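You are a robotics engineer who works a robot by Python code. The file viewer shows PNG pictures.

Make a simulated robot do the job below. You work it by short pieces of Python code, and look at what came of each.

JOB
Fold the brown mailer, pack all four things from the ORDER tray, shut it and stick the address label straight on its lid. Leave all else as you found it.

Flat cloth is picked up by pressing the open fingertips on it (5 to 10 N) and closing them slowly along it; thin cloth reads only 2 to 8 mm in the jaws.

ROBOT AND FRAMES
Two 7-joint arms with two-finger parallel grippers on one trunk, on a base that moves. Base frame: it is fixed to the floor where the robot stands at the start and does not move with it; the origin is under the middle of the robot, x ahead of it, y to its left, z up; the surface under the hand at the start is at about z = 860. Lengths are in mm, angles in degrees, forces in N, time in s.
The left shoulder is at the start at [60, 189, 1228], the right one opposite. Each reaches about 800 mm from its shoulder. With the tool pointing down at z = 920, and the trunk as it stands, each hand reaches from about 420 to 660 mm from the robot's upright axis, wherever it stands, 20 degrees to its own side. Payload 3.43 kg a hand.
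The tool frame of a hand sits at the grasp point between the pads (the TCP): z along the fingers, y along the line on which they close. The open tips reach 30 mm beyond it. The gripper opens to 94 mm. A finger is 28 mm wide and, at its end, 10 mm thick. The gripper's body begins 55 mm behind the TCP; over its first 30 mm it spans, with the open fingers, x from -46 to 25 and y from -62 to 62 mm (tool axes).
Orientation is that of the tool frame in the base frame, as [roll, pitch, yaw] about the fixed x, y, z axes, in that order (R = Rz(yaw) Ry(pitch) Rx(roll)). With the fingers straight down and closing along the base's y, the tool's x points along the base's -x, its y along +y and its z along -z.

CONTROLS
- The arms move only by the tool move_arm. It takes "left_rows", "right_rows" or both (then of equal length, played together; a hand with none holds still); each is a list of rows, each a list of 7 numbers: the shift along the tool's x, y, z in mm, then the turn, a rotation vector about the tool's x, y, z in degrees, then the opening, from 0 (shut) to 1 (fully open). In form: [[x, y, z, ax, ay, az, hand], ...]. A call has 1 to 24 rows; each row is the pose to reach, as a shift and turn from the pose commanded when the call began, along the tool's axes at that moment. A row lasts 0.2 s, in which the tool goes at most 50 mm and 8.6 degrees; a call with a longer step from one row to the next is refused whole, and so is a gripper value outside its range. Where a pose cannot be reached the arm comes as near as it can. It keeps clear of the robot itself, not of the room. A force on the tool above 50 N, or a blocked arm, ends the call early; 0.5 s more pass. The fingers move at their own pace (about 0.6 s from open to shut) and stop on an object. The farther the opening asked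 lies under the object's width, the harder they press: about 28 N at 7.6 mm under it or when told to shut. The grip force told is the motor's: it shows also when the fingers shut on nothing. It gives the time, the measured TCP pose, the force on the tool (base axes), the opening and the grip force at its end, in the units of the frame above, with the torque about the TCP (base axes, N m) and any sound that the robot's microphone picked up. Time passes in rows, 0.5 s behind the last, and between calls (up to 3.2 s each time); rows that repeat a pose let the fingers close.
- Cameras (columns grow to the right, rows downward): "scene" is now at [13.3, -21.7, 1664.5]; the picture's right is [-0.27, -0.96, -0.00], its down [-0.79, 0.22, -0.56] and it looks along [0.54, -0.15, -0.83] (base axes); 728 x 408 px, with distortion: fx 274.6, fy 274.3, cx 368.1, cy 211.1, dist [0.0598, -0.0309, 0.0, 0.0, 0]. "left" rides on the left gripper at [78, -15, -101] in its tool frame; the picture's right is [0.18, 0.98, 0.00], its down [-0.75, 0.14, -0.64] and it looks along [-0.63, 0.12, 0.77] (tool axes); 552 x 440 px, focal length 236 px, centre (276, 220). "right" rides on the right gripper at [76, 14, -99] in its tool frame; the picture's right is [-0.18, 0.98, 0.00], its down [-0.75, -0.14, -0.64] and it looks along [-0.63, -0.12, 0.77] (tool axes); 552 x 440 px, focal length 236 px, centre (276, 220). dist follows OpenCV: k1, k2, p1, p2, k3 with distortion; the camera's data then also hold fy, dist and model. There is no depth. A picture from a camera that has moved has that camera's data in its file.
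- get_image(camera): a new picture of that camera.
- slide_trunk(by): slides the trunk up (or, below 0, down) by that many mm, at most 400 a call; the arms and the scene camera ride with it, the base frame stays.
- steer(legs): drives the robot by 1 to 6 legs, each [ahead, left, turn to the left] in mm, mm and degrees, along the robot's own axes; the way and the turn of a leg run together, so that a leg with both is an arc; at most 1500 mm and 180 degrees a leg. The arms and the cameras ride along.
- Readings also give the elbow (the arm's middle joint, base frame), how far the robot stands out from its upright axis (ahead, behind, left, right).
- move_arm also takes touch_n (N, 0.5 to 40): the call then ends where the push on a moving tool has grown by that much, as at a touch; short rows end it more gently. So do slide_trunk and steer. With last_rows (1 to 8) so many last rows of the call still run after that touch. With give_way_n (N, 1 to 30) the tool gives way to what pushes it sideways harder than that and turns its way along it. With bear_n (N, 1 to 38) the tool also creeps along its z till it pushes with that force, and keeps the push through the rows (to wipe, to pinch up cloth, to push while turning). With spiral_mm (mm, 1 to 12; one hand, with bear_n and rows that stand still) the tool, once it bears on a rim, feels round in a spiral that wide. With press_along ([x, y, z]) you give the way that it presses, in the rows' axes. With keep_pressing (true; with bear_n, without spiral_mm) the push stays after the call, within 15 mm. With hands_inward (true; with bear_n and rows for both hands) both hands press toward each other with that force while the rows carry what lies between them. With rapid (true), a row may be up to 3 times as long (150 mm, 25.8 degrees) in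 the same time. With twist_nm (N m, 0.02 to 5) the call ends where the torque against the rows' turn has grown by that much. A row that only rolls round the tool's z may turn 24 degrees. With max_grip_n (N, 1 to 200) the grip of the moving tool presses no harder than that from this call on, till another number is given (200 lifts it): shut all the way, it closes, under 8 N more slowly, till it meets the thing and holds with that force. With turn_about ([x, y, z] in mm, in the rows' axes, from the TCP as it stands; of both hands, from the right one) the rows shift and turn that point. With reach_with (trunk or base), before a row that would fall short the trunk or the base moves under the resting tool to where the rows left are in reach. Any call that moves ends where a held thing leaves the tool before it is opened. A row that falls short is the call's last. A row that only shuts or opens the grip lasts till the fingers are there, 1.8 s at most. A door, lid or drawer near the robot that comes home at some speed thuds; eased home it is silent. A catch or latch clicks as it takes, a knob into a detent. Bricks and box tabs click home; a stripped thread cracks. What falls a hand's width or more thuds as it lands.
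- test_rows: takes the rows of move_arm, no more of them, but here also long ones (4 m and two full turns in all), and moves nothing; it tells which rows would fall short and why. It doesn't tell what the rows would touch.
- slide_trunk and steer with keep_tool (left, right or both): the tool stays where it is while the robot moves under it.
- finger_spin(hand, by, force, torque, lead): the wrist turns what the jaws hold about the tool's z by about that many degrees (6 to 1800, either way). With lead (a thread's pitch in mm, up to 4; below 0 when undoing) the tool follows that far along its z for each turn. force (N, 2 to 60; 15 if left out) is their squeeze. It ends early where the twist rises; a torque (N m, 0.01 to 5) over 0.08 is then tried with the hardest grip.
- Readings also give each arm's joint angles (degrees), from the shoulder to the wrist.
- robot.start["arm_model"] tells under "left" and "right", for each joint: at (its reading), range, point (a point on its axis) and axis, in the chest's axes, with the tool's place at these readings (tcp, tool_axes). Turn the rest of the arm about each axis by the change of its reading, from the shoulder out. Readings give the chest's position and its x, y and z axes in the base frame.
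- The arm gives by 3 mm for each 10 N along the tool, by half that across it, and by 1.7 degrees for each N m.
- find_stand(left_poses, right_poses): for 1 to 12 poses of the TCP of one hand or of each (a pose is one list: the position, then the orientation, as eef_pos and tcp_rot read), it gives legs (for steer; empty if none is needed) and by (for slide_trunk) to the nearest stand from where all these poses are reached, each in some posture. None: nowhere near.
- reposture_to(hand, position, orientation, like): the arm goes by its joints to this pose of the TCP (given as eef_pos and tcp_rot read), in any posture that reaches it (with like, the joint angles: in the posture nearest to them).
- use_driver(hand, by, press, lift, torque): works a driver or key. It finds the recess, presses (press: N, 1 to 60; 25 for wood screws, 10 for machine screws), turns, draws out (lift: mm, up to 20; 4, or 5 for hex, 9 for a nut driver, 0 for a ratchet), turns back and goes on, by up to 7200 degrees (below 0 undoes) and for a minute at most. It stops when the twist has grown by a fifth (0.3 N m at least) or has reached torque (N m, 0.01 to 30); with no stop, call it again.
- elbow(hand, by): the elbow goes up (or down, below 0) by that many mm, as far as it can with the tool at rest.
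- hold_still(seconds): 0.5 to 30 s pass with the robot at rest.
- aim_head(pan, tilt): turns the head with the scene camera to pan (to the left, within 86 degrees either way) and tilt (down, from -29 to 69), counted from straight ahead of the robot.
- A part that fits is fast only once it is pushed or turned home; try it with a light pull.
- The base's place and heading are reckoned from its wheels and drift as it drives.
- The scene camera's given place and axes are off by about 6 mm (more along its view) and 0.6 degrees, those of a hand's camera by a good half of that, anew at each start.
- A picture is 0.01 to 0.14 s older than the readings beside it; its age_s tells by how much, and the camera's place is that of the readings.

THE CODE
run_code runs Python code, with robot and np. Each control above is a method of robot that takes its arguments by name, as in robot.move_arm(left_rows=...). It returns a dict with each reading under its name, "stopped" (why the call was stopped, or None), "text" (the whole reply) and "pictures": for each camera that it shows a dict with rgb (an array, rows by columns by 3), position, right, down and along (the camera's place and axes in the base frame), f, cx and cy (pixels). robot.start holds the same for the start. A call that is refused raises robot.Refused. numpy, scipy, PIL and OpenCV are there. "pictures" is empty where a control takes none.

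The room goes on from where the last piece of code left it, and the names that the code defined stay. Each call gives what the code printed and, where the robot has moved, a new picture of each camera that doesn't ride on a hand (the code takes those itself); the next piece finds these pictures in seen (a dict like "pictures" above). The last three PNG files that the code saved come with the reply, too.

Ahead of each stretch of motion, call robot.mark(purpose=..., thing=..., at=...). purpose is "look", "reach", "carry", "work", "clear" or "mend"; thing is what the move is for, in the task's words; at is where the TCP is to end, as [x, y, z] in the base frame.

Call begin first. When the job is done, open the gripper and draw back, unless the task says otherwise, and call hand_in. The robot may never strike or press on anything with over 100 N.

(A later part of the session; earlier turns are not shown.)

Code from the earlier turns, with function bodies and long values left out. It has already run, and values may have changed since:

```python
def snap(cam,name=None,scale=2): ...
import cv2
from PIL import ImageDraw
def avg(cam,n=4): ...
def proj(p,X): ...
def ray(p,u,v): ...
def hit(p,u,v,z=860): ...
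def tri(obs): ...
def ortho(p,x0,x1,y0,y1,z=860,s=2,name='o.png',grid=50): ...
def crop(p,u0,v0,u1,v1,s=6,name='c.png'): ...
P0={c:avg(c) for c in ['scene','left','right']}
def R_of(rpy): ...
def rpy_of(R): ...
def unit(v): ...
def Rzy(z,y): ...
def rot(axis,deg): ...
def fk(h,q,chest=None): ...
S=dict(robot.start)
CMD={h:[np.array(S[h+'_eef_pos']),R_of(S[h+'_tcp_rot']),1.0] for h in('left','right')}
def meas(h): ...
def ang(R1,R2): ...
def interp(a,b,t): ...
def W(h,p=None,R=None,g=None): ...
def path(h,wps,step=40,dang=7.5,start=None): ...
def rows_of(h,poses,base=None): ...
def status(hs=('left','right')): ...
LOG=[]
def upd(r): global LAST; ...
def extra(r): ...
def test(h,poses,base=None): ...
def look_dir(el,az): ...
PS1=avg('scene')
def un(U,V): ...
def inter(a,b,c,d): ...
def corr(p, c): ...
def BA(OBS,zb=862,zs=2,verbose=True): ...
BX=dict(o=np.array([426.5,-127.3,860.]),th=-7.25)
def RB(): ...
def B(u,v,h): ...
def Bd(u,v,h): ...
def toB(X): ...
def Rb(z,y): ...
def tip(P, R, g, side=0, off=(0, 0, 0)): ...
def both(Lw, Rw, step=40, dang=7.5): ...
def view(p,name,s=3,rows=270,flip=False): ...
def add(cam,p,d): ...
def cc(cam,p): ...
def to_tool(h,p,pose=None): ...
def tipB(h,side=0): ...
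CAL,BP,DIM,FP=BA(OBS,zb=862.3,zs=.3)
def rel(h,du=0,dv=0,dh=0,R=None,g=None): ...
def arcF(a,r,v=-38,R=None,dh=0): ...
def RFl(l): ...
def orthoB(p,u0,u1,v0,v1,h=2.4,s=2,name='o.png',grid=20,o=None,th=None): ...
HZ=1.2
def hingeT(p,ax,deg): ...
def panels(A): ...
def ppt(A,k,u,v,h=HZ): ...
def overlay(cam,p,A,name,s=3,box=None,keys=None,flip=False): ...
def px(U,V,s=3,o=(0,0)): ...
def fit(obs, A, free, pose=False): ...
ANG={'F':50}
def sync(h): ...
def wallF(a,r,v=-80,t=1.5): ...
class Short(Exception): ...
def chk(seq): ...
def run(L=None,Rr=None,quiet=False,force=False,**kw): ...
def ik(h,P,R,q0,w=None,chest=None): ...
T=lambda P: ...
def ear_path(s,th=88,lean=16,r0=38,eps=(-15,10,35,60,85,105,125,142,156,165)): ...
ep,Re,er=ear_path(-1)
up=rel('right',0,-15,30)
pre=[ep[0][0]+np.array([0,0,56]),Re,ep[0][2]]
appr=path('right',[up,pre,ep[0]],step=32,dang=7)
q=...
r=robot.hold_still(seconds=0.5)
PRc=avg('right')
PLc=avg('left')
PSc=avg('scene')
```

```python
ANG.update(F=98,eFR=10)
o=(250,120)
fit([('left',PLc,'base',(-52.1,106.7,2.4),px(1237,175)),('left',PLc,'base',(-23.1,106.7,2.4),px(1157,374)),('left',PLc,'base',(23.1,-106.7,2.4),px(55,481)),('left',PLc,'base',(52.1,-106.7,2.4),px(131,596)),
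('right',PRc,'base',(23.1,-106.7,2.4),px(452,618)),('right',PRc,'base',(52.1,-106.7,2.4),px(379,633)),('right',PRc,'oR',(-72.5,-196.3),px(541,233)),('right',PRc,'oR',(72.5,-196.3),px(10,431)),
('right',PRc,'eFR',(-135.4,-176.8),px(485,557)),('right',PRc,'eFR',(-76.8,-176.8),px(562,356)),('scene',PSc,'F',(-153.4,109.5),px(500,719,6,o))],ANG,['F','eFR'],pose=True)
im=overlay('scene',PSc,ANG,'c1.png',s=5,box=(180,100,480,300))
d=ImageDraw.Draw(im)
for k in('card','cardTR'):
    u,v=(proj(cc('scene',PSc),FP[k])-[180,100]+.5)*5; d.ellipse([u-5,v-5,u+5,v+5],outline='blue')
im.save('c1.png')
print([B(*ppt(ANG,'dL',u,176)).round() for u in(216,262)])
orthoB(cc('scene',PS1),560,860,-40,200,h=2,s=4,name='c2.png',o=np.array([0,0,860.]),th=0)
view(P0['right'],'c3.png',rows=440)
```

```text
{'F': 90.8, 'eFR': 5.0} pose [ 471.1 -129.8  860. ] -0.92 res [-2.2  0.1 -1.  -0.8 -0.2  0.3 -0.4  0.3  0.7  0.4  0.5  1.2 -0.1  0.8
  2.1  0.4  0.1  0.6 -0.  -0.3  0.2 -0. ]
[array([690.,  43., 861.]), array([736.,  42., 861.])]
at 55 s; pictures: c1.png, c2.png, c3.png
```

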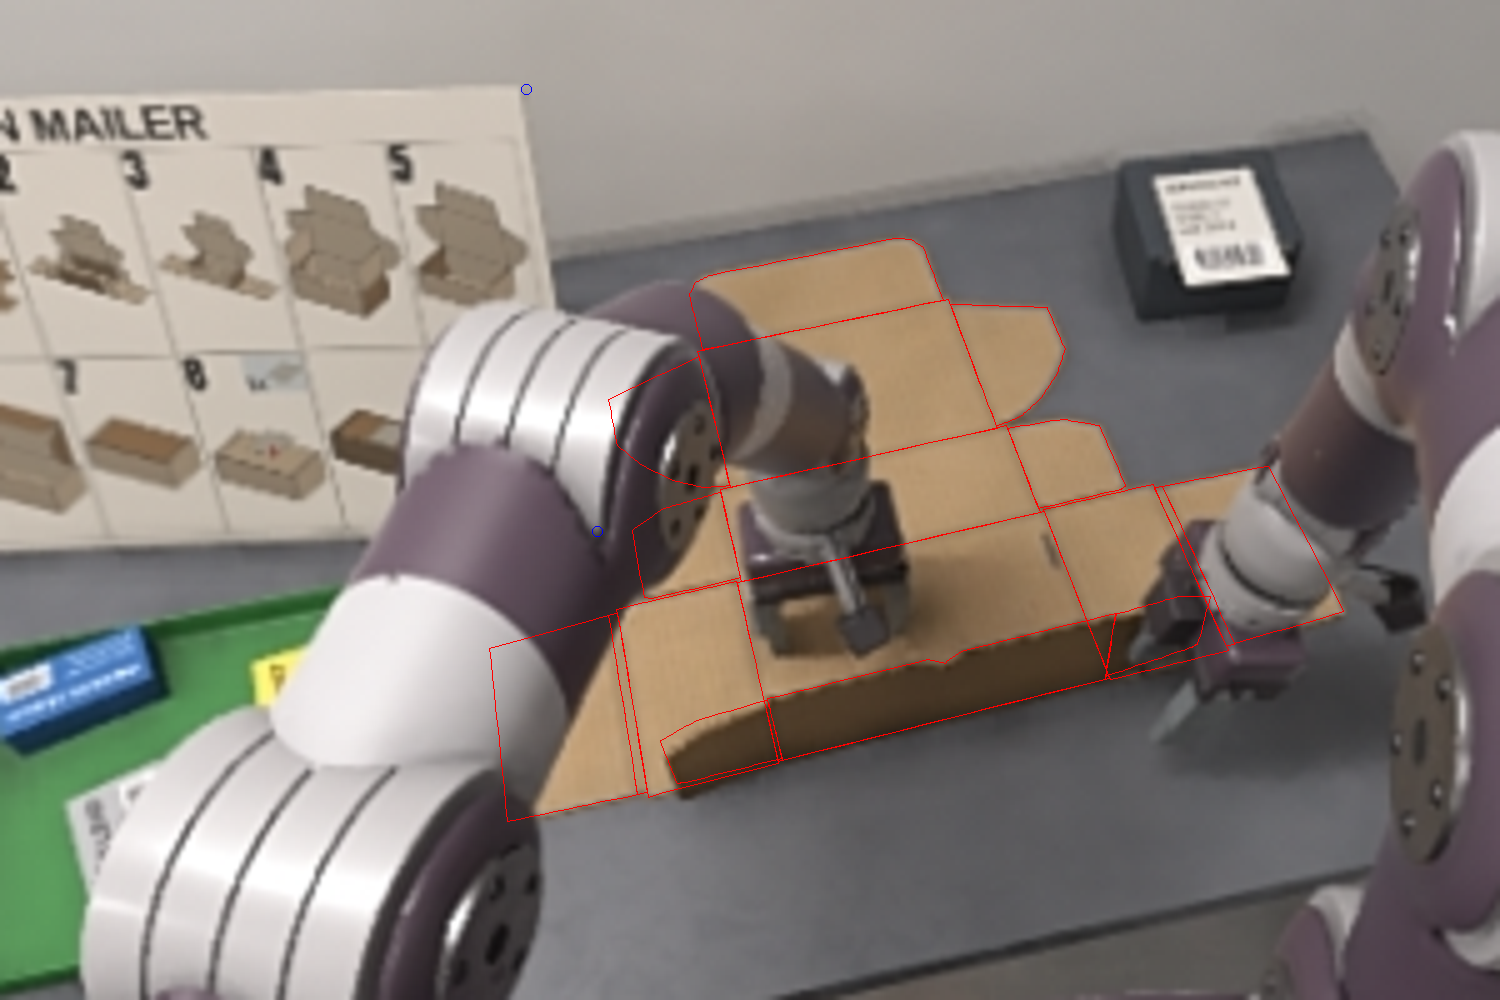

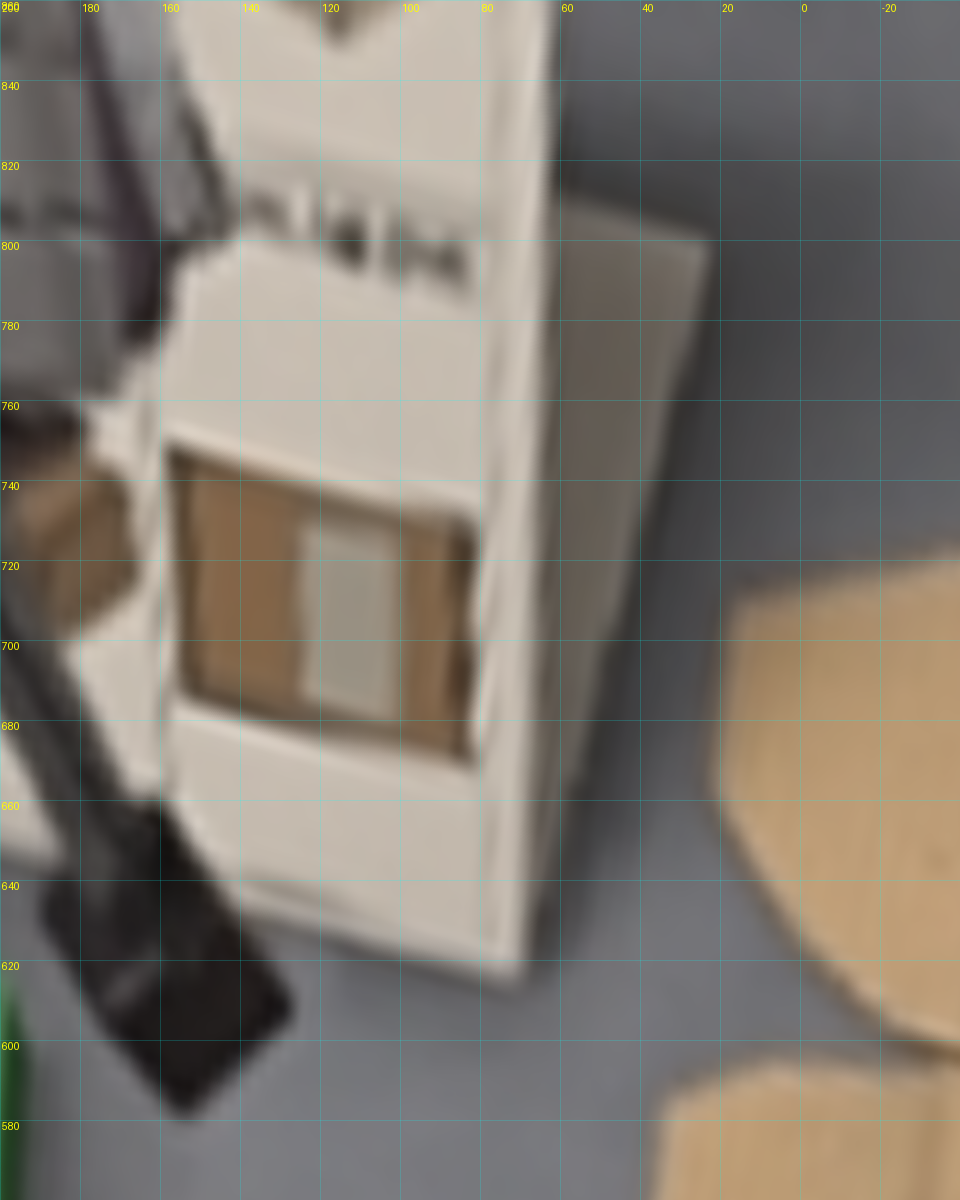

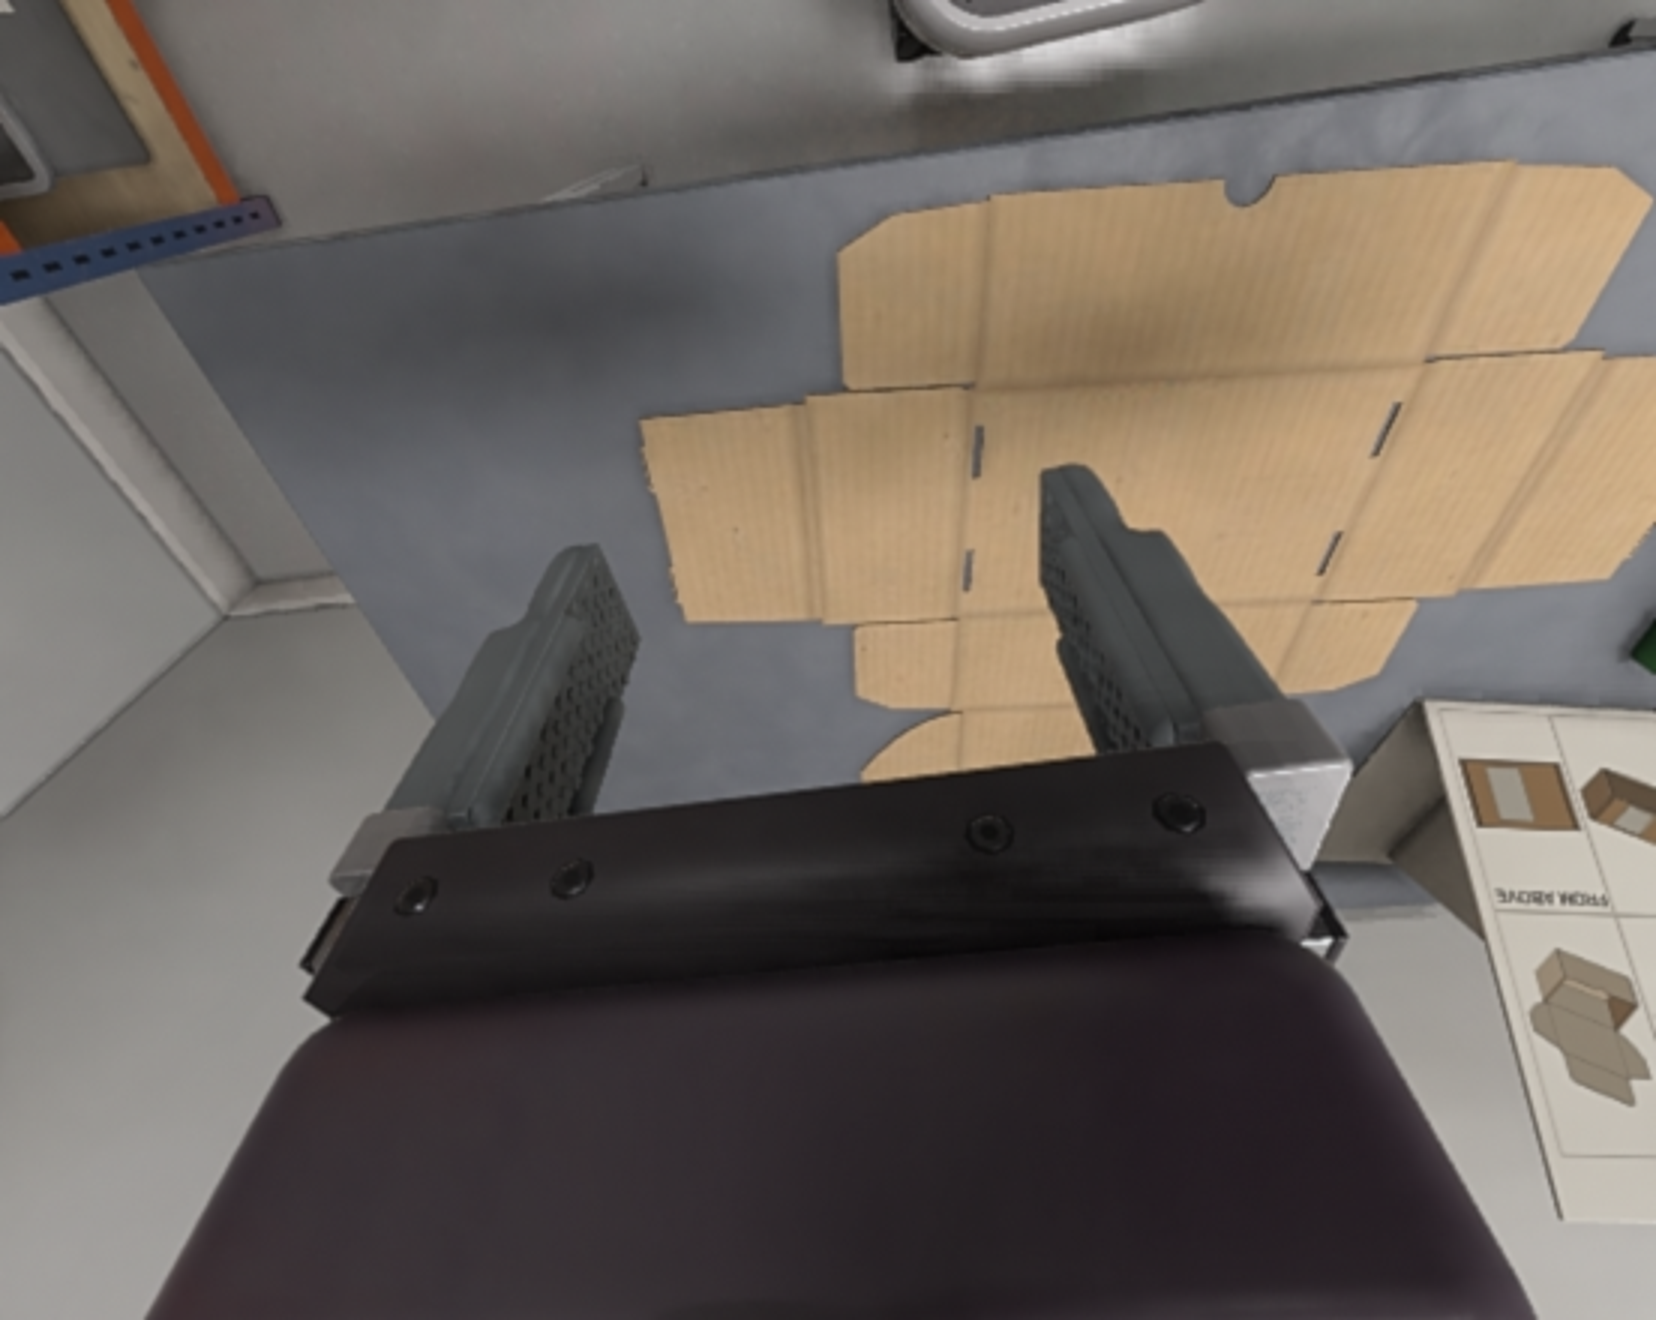

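```python
from scipy.spatial import cKDTree
def boxpts(lo,hi,st=6):
    ax=[np.linspace(a,b,max(2,int(np.ceil((b-a)/st))+1)) for a,b in zip(lo,hi)]
    G=np.stack(np.meshgrid(*ax,indexing='ij'),-1).reshape(-1,3)
    m=np.zeros(len(G),bool)
    for i in range(3): m|=(G[:,i]==lo[i])|(G[:,i]==hi[i])
    return G[m]
def handpts(h,pose,fingers=True):
    P,R,g=pose; w=g*47; L=[boxpts((-46,-62,-85),(25,62,-55)),boxpts((-46,-68,-130),(38,68,-85))]
    cy=-15 if h=='left' else 14
    L.append(boxpts((62,cy-22,-130),(106,cy+22,-86))); L.append(boxpts((38,cy-12,-150),(80,cy+12,-120)))
    a=np.linspace(0,2*np.pi,30); L+= [np.c_[46*np.cos(a),46*np.sin(a),np.full(30,z)] for z in range(-245,-125,10)]
    if fingers:
        for s in(1,-1):
            for (t,z0,z1) in((10,5,30),(20,-55,5)):
                y=sorted([s*w,s*(w+t)]); L.append(boxpts((-14,y[0],z0),(14,y[1],z1),4))
    return np.vstack(L)@R.T+P
def hh(pl,pr): return cKDTree(handpts('left',pl)).query(handpts('right',pr))[0].min()
def panelpts(A,keys=None,st=5):
    from matplotlib.path import Path
def panelpts(A,keys=None,st=5):
    out=[]
    for k,(T,poly) in panels(A).items():
        if keys and k not in keys: continue
        pl=np.float32(poly); lo=pl.min(0);hi=pl.max(0)
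        G=[(u,v) for u in np.arange(lo[0],hi[0]+.1,st) for v in np.arange(lo[1],hi[1]+.1,st) if cv2.pointPolygonTest(pl,(float(u),float(v)),False)>=0]
        for a,b in zip(pl,np.roll(pl,-1,0)): G+=list(a+(b-a)*np.linspace(0,1,int(np.linalg.norm(b-a)/st)+2)[:,None])
        G=np.array(G); out.append(np.c_[G,np.full(len(G),HZ),np.ones(len(G))]@T.T)
    return np.vstack(out)[:,:3]@RB().T+BX['o']
def hb(h,pose,A,keys=None,fingers=True): return cKDTree(panelpts(A,keys)).query(handpts(h,pose,fingers))[0].min()
def ear_pinch(s,e,th=82,rho=55,r0=57,g=0.0):
    # hand along the ear's crease, camera toward the crease
    t=np.radians(th); er=np.array([-np.cos(t),0,np.sin(t)]); n=np.array([np.sin(t),0,np.cos(t)]); ev=np.array([0,s,0.]); a=np.radians(e)
    d=ev*np.cos(a)+n*np.sin(a); z=-er; x=-d
    R=RB()@np.column_stack([x,np.cross(z,x),z])
    return tip(B(*(np.array([-71,s*109.5,HZ])+er*r0+d*rho)),R,g)
sync('left'); sync('right'); CMD['left'][2]=76/94
print(tipB('left'),tipB('right',-1))
RH=Rb([0,0,-1],[0,1,0]); holdp=tip(B(40,52,3),RH,76/94)
tw=[ear_pinch(-1,e) for e in np.linspace(0,162,21)]
print([round(hh(holdp,p)) for p in tw[::4]],[round(hh(CMD['left'],p)) for p in tw[::4]])
q=[15,30,30,100,0,15,70]
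for p in tw[::4]:
    q,e=ik('right',p[0],p[1],q); print(p[0].round(),q.round(),round(e,1))
```

```text
[14.91255584 54.01006141  4.11580699] [ -83.564134   -132.93574842   38.60875837]
[75, 68, 61, 20, 12, 17] [61, 74, 54, 26, 11, 16]
[ 385. -293.  947.] [19. 18. 53. 94. 20.  8. 52.] 0.0
[ 415. -285.  951.] [16. 20. 52. 89. 11. 12. 32.] 0.0
[ 435. -262.  954.] [12. 21. 52. 85.  6. 14.  8.] 0.0
[ 440. -232.  955.] [  7.  21.  53.  84.   4.  14. -17.] 0.0
[ 429. -204.  953.] [  2.  18.  55.  87.   1.  12. -42.] 0.0
[ 404. -186.  950.] [ -1.  16.  57.  91.  -1.   8. -69.] 0.0
at 55 s; pictures: none, as the robot has not moved
```

```python
gl=60/94; holdp=tip(B(35,66,3.5),RH,gl)
print([round(hh(holdp,p)) for p in tw[::4]])
robot.mark(purpose='mend',thing='brown mailer: free the right front ear and take it by a pinch',at=ear_pinch(-1,3,77,g=.4)[0].tolist())
a=rel('right',-22,-4,22,g=.4); b=rel('right',-30,-8,66,g=.4)
e0=ear_pinch(-1,3,77,g=.4); ehi=[e0[0]-e0[1][:,2]*48,e0[1],.4]
mid=[(b[0]+ehi[0])/2+[8,0,6],Rb([0.12,0.16,-1],[0,1,0]),.4]
pr=path('right',[a,b],step=25)+path('right',[mid,ehi],dang=8.3,start=b)
pl=path('left',[tip(B(22,58,10),RH,gl),tip(B(35,66,8),RH,gl),holdp],step=10)
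pl=[W('left')]*2+pl
print(len(pr),chk({'right':pr}))
run(L=pl,Rr=pr)
run(L=[W('left')]*3,bear_n=25,keep_pressing=True)
PRc=avg('right'); ANG.update(F=75,eFR=3); overlay('right',PRc,ANG,'c1.png')
```

```text
[81, 80, 71, 33, 25, 29]
25 every row is in reach
  t 59.0 stops so far: 1, the hardest at 52 N
  t 62.0 stops so far: 1, the hardest at 52 N
 left: p[508.0, -64.8, 893.9] r[-179.9, -0.1, 179.1] F[0.1, -0.1, 0.3] T[-0.02, 0.02, 0.01] w59.7 g0.1 q[-30, 70, 8, 62, 0, 40, 29]
 right: p[367.1, -291.6, 994.7] r[166.8, 0.9, 92.3] F[-0.5, -0.1, 0.1] T[-0.04, -0.01, 0.02] w37.9 g0.0 q[21, 10, 47, 110, 72, 5, -5]
  t 62.8 stops so far: 1, the hardest at 52 N
 left: p[507.7, -65.6, 892.2] r[-180.0, 0.1, 179.1] F[-1.7, 3.4, 24.2] T[0.2, 0.16, 0.0] w59.7 g0.2 q[-30, 71, 7, 61, 0, 40, 29]
at 63 s; pictures: scene, c1.png
```

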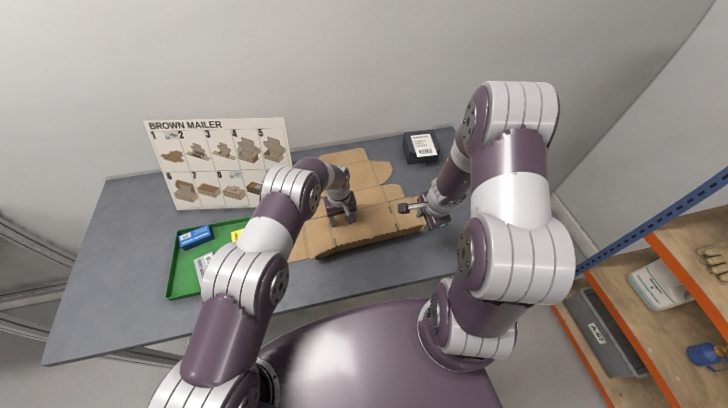

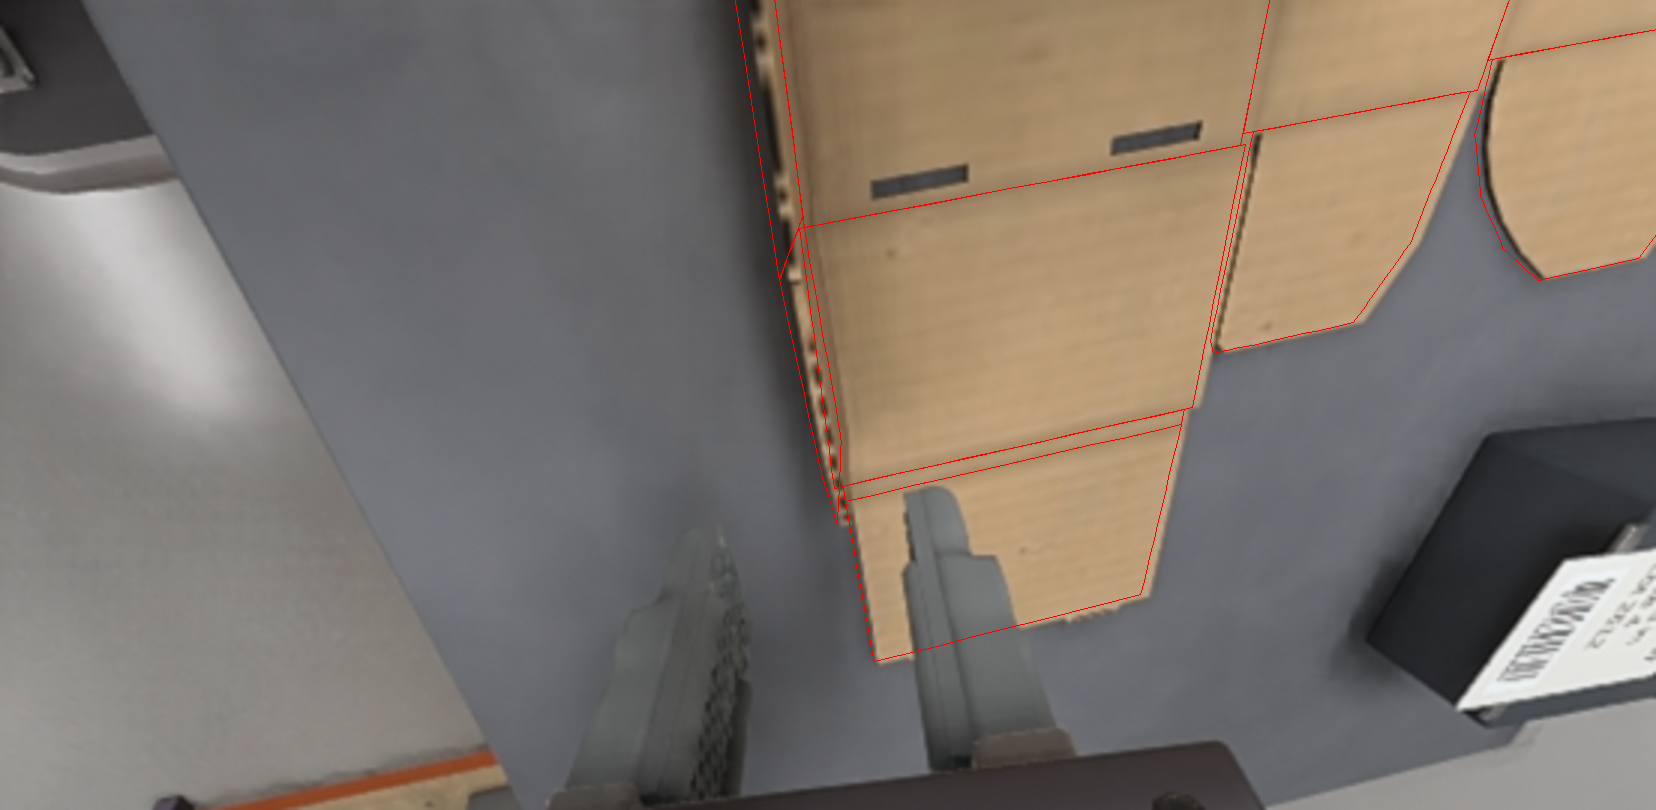

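```python
_extra=extra
def extra(r): return ' | '.join(x for x in _extra(r).split(' | ') if 'stops so far' not in x)
BX['o']=BX['o']+Bd(1,-0.5,0)
e0=ear_pinch(-1,3,77,g=.25)
robot.mark(purpose='reach',thing='brown mailer: right front ear',at=e0[0].tolist())
run(Rr=path('right',[e0],step=20)+[ear_pinch(-1,3,77,g=0)])
robot.mark(purpose='work',thing='brown mailer: fold the right front ear in',at=ear_pinch(-1,162)[0].tolist())
tw=[ear_pinch(-1,e,np.interp(e,[0,40],[77,81])) for e in np.arange(11,116,8)]
run(Rr=tw,touch_n=12); status(['left'])
PRc=avg('right'); overlay('right',PRc,{'F':81,'eFR':115},'c1.png')
```

```text
right off by [-2.6  3.5  2.1] mm, 0.7 deg
 right: p[379.1, -289.7, 948.7] r[166.4, 0.6, 92.3] F[2.6, 2.0, -0.3] T[0.11, -0.24, -0.12] w2.0 g27.3 q[20, 10, 63, 92, 75, 5, -7]
  right off by [-5.9 -0.7  2. ] mm, 1.2 deg
 right: p[429.4, -216.6, 956.9] r[-175.6, 8.2, -154.5] F[0.7, -5.7, 5.2] T[-0.19, 0.01, 0.25] w1.9 g28.3 q[4, 42, 12, 116, 12, 2, -41]
 left: p[507.7, -65.7, 892.2] r[-180.0, 0.1, 179.0] F[-3.5, 3.0, 25.7] T[0.12, 0.13, -0.09] w59.7 g0.0 q[-30, 71, 7, 61, 0, 40, 28]
at 69 s; pictures: scene, c1.png
```

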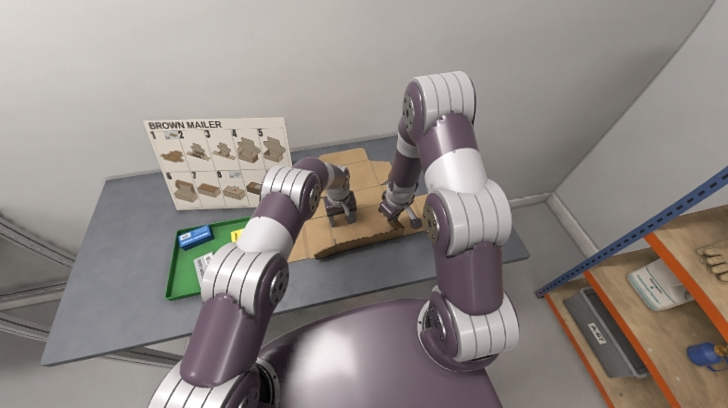

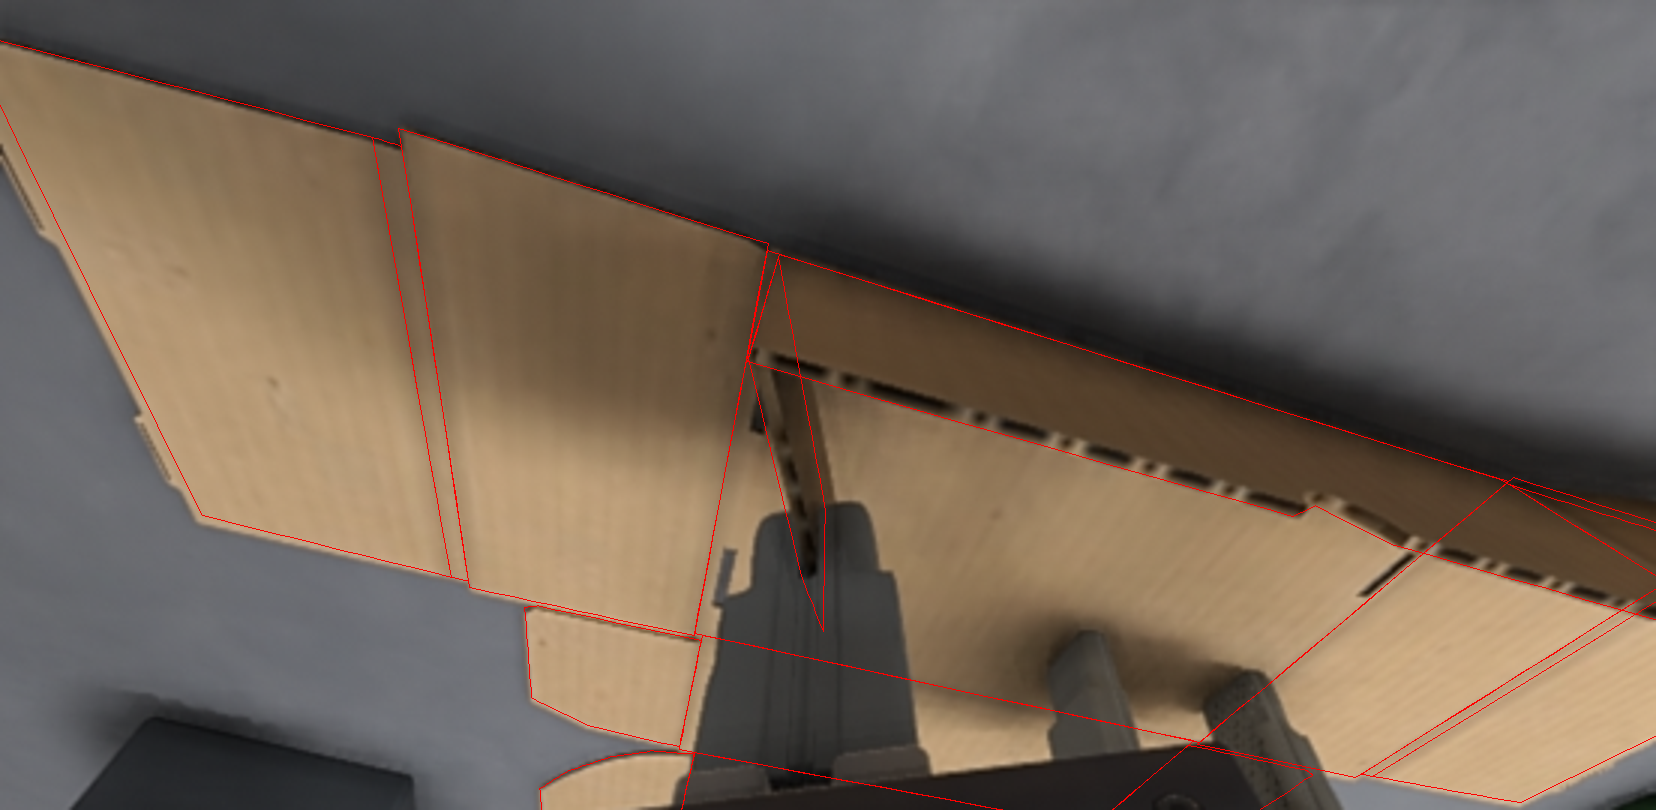

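```python
tw=[ear_pinch(-1,e,np.interp(e,[115,140],[81,85])) for e in (122,129,136,143,150,156,161,164)]
run(Rr=tw,touch_n=12); status(['left'])
PRd=avg('right'); overlay('right',PRd,{'F':85,'eFR':162},'c1.png')
```

```text
right off by [-3.  -2.6  2.6] mm, 0.9 deg
 right: p[404.7, -188.4, 951.8] r[-174.6, 1.2, -107.5] F[2.8, -3.7, -0.1] T[-0.72, -0.29, -0.69] w2.1 g28.3 q[0, 41, 12, 118, -10, 3, -62]
 left: p[507.6, -65.5, 892.2] r[179.9, 0.0, 178.8] F[-4.0, 2.6, 25.9] T[0.12, 0.15, -0.22] w59.7 g0.1 q[-30, 71, 7, 61, 0, 40, 28]
at 72 s; pictures: scene, c1.png
```

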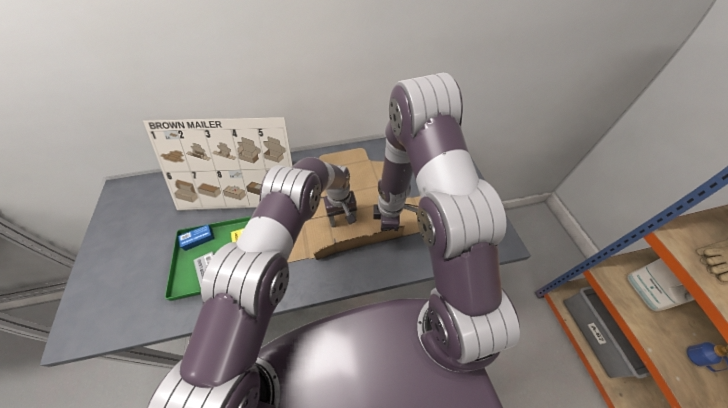

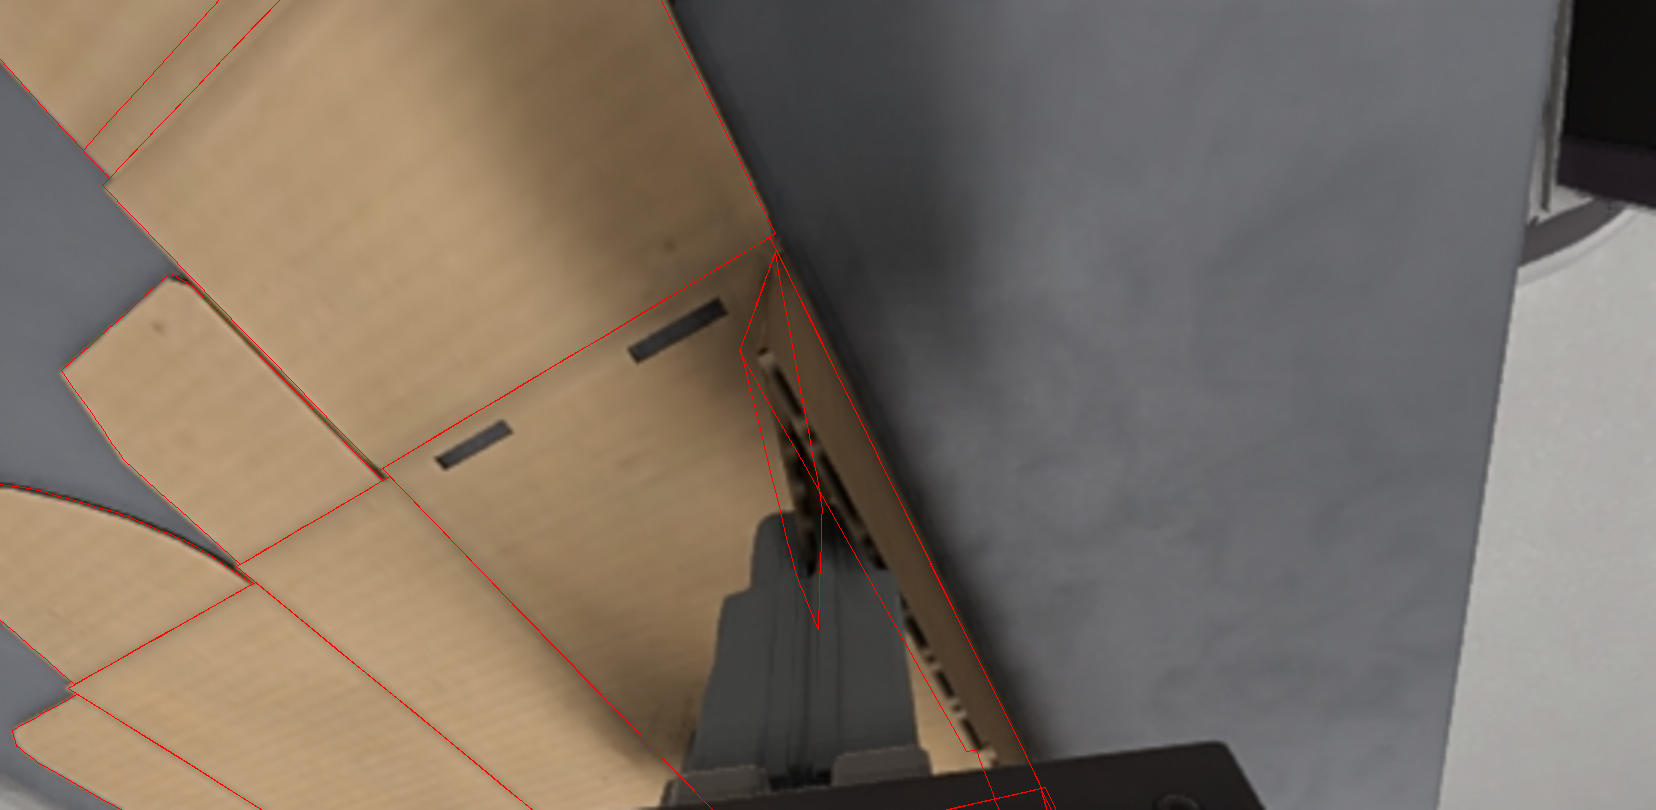

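```python
tw=[ear_pinch(-1,e,np.interp(e,[90,160],[79,85])) for e in (156,148,140,132,124,116,108,100,92)]
run(Rr=tw,quiet=True)
robot.mark(purpose='clear',thing='brown mailer: right front ear',at=(ear_pinch(-1,88,79)[0]+[0,0,45]).tolist())
e1=ear_pinch(-1,88,79,g=.5)
run(Rr=[e1,[e1[0]+[0,0,12],e1[1],.6],[e1[0]+[3,-4,42],e1[1],.7]])
PRd=avg('right'); ANG.update(F=76,eFR=82); overlay('right',PRd,ANG,'c1.png')
```

```text
right off by [-5.   2.5  0.4] mm, 0.6 deg
  right off by [-5.6  1.3  0.3] mm, 0.2 deg
 right: p[434.1, -243.8, 999.4] r[179.7, 11.1, 177.2] F[-0.1, 0.4, -0.3] T[0.02, 0.01, -0.02] w65.4 g0.1 q[9, 35, 10, 118, 14, 6, -20]
at 76 s; pictures: scene, c1.png
```

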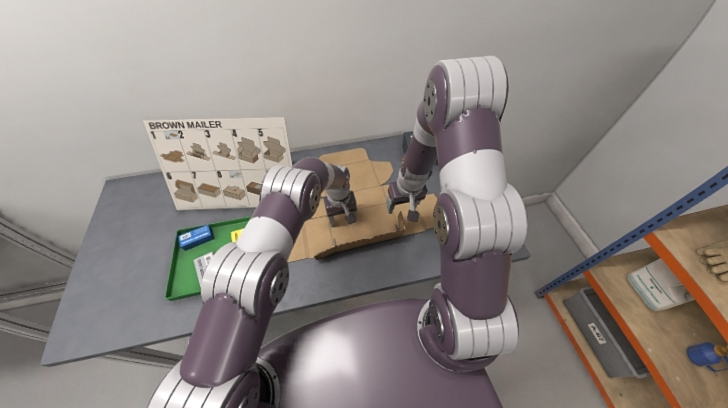

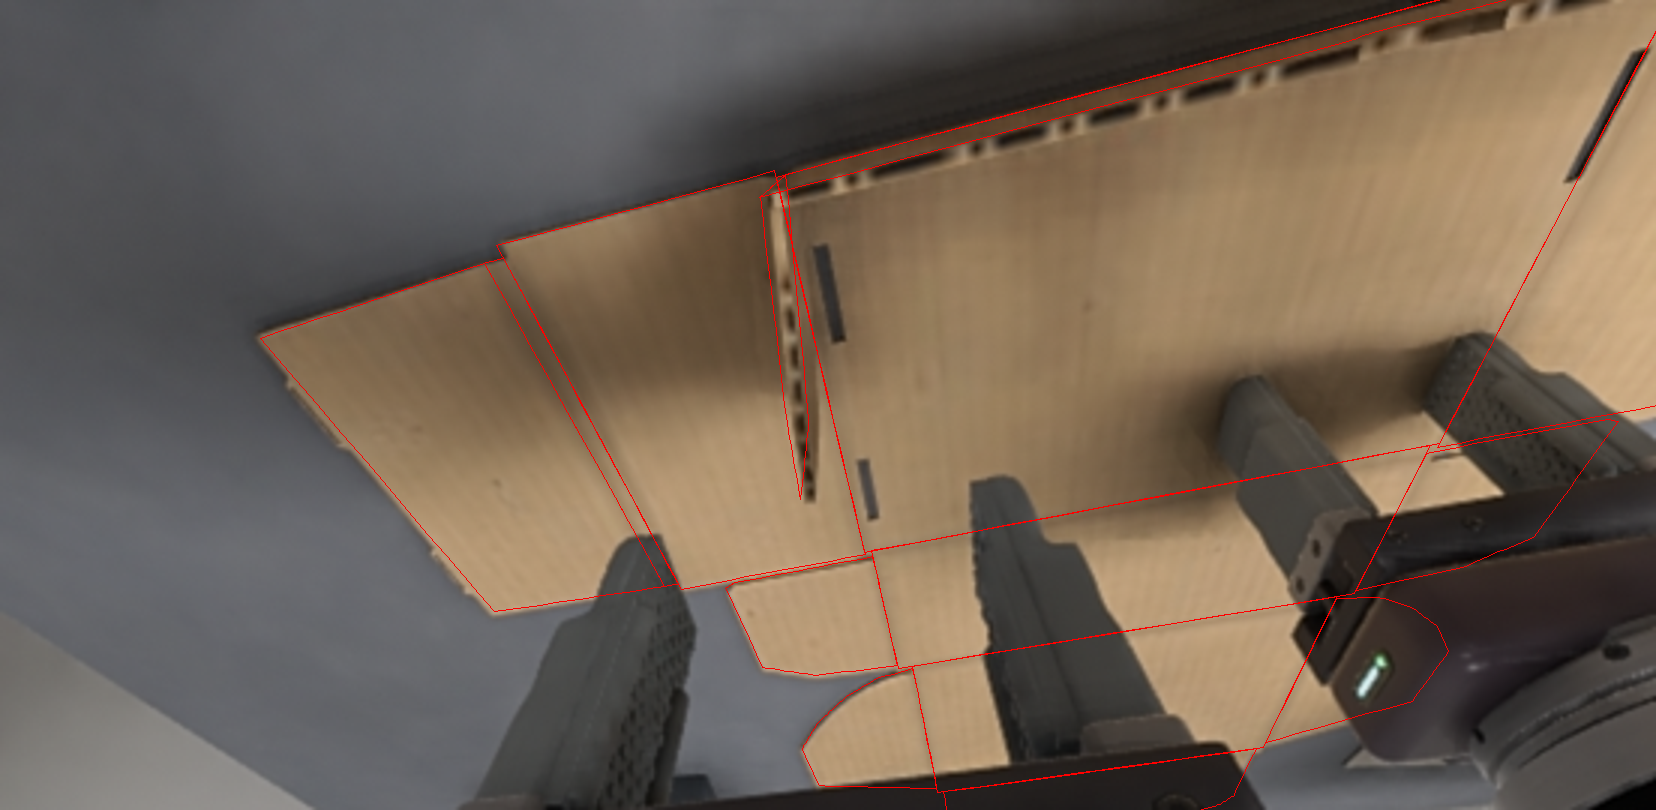

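```python
sync('right')
def Rside(s,l): return Rb([0,-s*np.sin(np.radians(l)),-np.cos(np.radians(l))],[0,1,0])   # body leans to side s, camera toward the robot
def sidetip(s,u,w,h,l=4,g=1.0): return tip(B(u,s*w,h),Rside(s,l),g,s)   # outer finger's pad edge at |v|=w
robot.mark(purpose='reach',thing='brown mailer: edge of the right inner wall',at=sidetip(-1,5,287,0)[0].tolist())
ps=path('right',[sidetip(-1,-5,240,104),sidetip(-1,3,285,55),sidetip(-1,4,289,10)],step=35)
run(Rr=ps); print(tipB('right',-1))
PRd=avg('right'); overlay('right',PRd,ANG,'c1.png')
```

```text
right: p[475.5, -375.5, 902.3] r[175.9, 0.1, 179.4] F[-0.4, 0.1, 0.7] T[-0.04, 0.0, -0.03] w94.1 g0.1 q[26, 64, 4, 84, 7, 30, -31]
[   7.62871692 -289.88011977    9.01287246]
at 78 s; pictures: scene, c1.png
```

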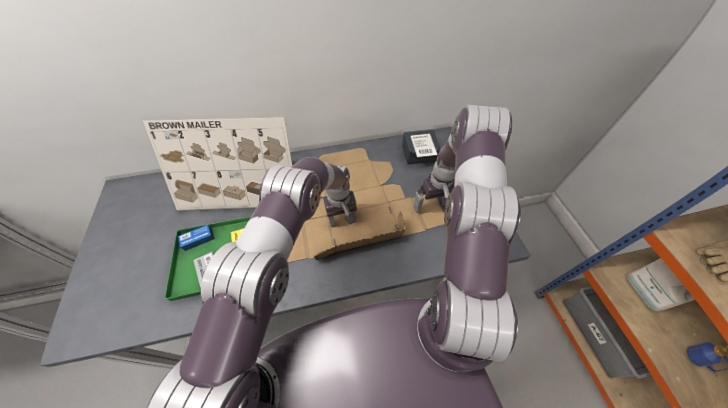

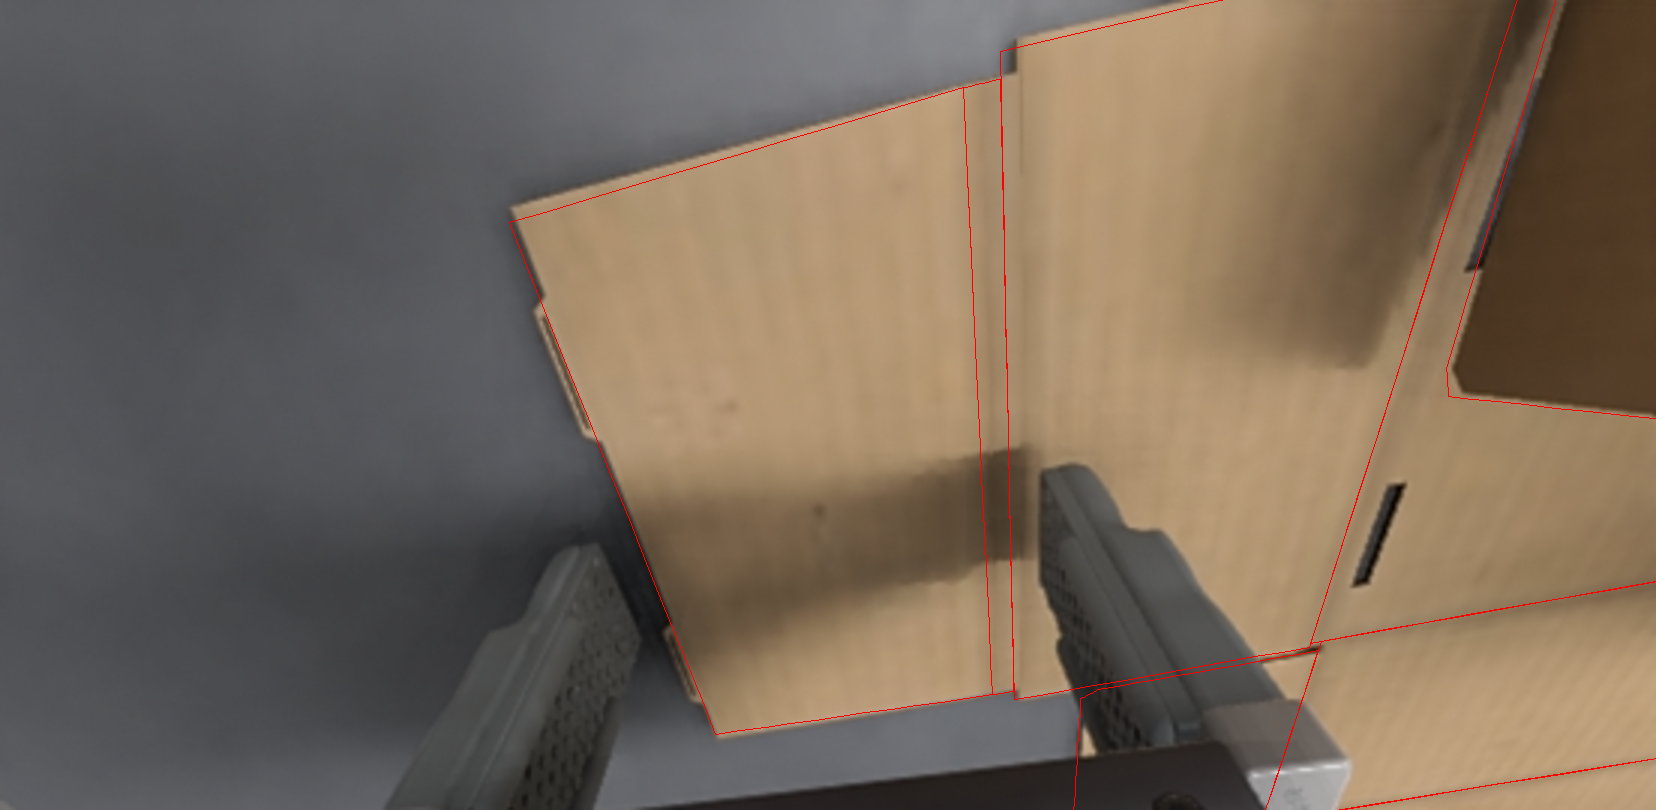

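```python
robot.mark(purpose='work',thing='brown mailer: pre-crease the right inner wall',at=sidetip(-1,22,132,26)[0].tolist())
run(Rr=[sidetip(-1,1,287,4),sidetip(-1,1,286,1.5),sidetip(-1,1,284,0.6),sidetip(-1,1,281,0.5),sidetip(-1,1,278,0.5),sidetip(-1,1,275,0.5)]); print(tipB('right',-1)); status(['left'])
PRd=avg('right'); overlay('right',PRd,ANG,'c1.png')
```

```text
right off by [ 5.  -6.1  0.2] mm, 1.3 deg
 right: p[474.3, -366.7, 893.9] r[177.2, 0.4, 178.9] F[-1.1, -19.4, -0.4] T[-0.59, 0.17, -0.12] w94.2 g0.1 q[24, 64, 6, 85, 6, 27, -28]
[   6.06154373 -281.89561314    1.635778  ]
 left: p[507.7, -65.4, 892.2] r[180.0, 0.0, 178.8] F[-3.0, 10.0, 27.0] T[0.09, 0.14, -0.25] w59.7 g0.4 q[-29, 71, 8, 61, 0, 40, 28]
at 79 s; pictures: scene, c1.png
```

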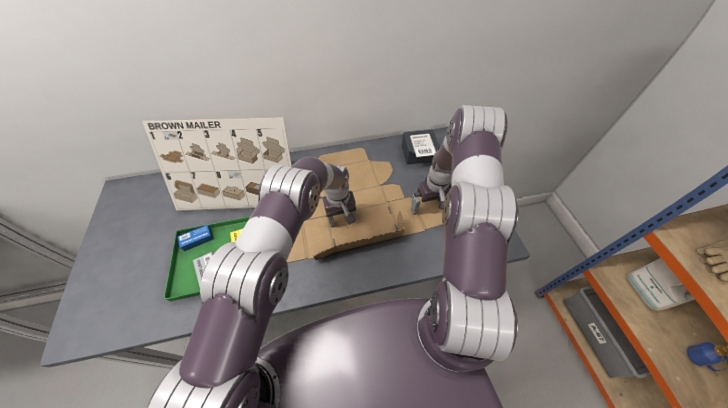

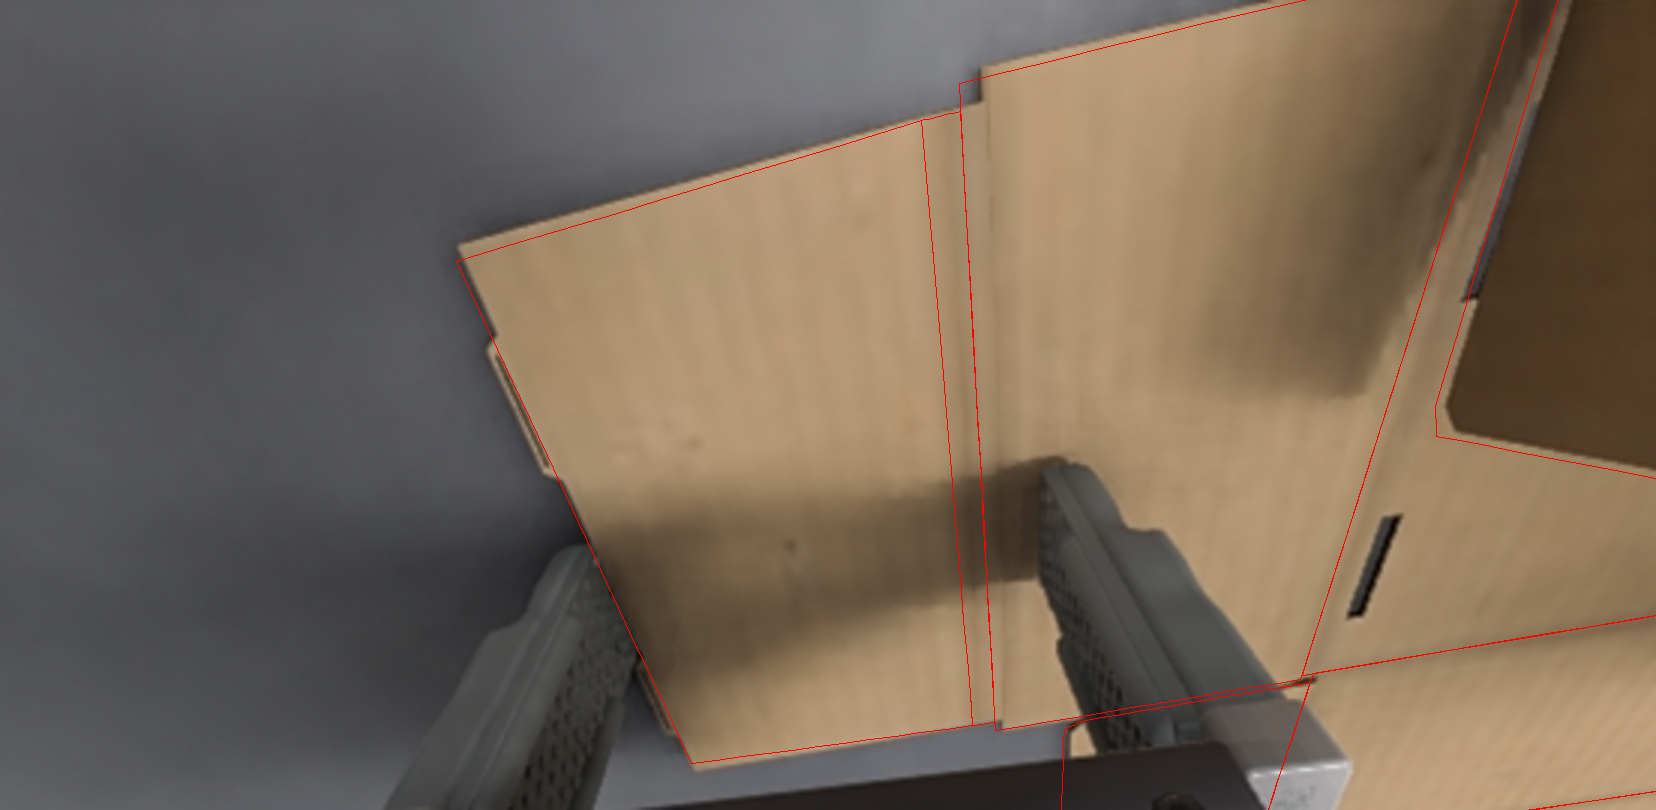

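```python
def inner_pt(s,gam,r,beta=0,t=0.0):
    # point on the inner wall r from its crease, t out of its outer face; returns (|v|,h)
    n='L' if s>0 else 'R'; p=ppt({'o'+n:beta,'s'+n:gam/2,'i'+n:gam/2},'i'+n,0,s*(202.5+r),-t); return abs(p[1]),p[2]
ps=[]
for a,o in[(1,7),(5,6),(11,5.5),(18,5),(26,4.5),(35,4)]:
    w,h=inner_pt(-1,a,80); ps.append(sidetip(-1,1,w-o,h))
run(Rr=ps); print(tipB('right',-1))
PRd=avg('right'); overlay('right',PRd,dict(ANG,sR=17,iR=17),'c1.png')
```

```text
right: p[472.2, -350.3, 941.3] r[176.6, 0.2, 179.0] F[-0.8, -5.4, 1.4] T[-0.21, 0.05, -0.04] w94.1 g0.2 q[23, 56, 5, 90, 6, 30, -28]
[   3.66787543 -265.14075723   48.56263973]
at 81 s; pictures: scene, c1.png
```

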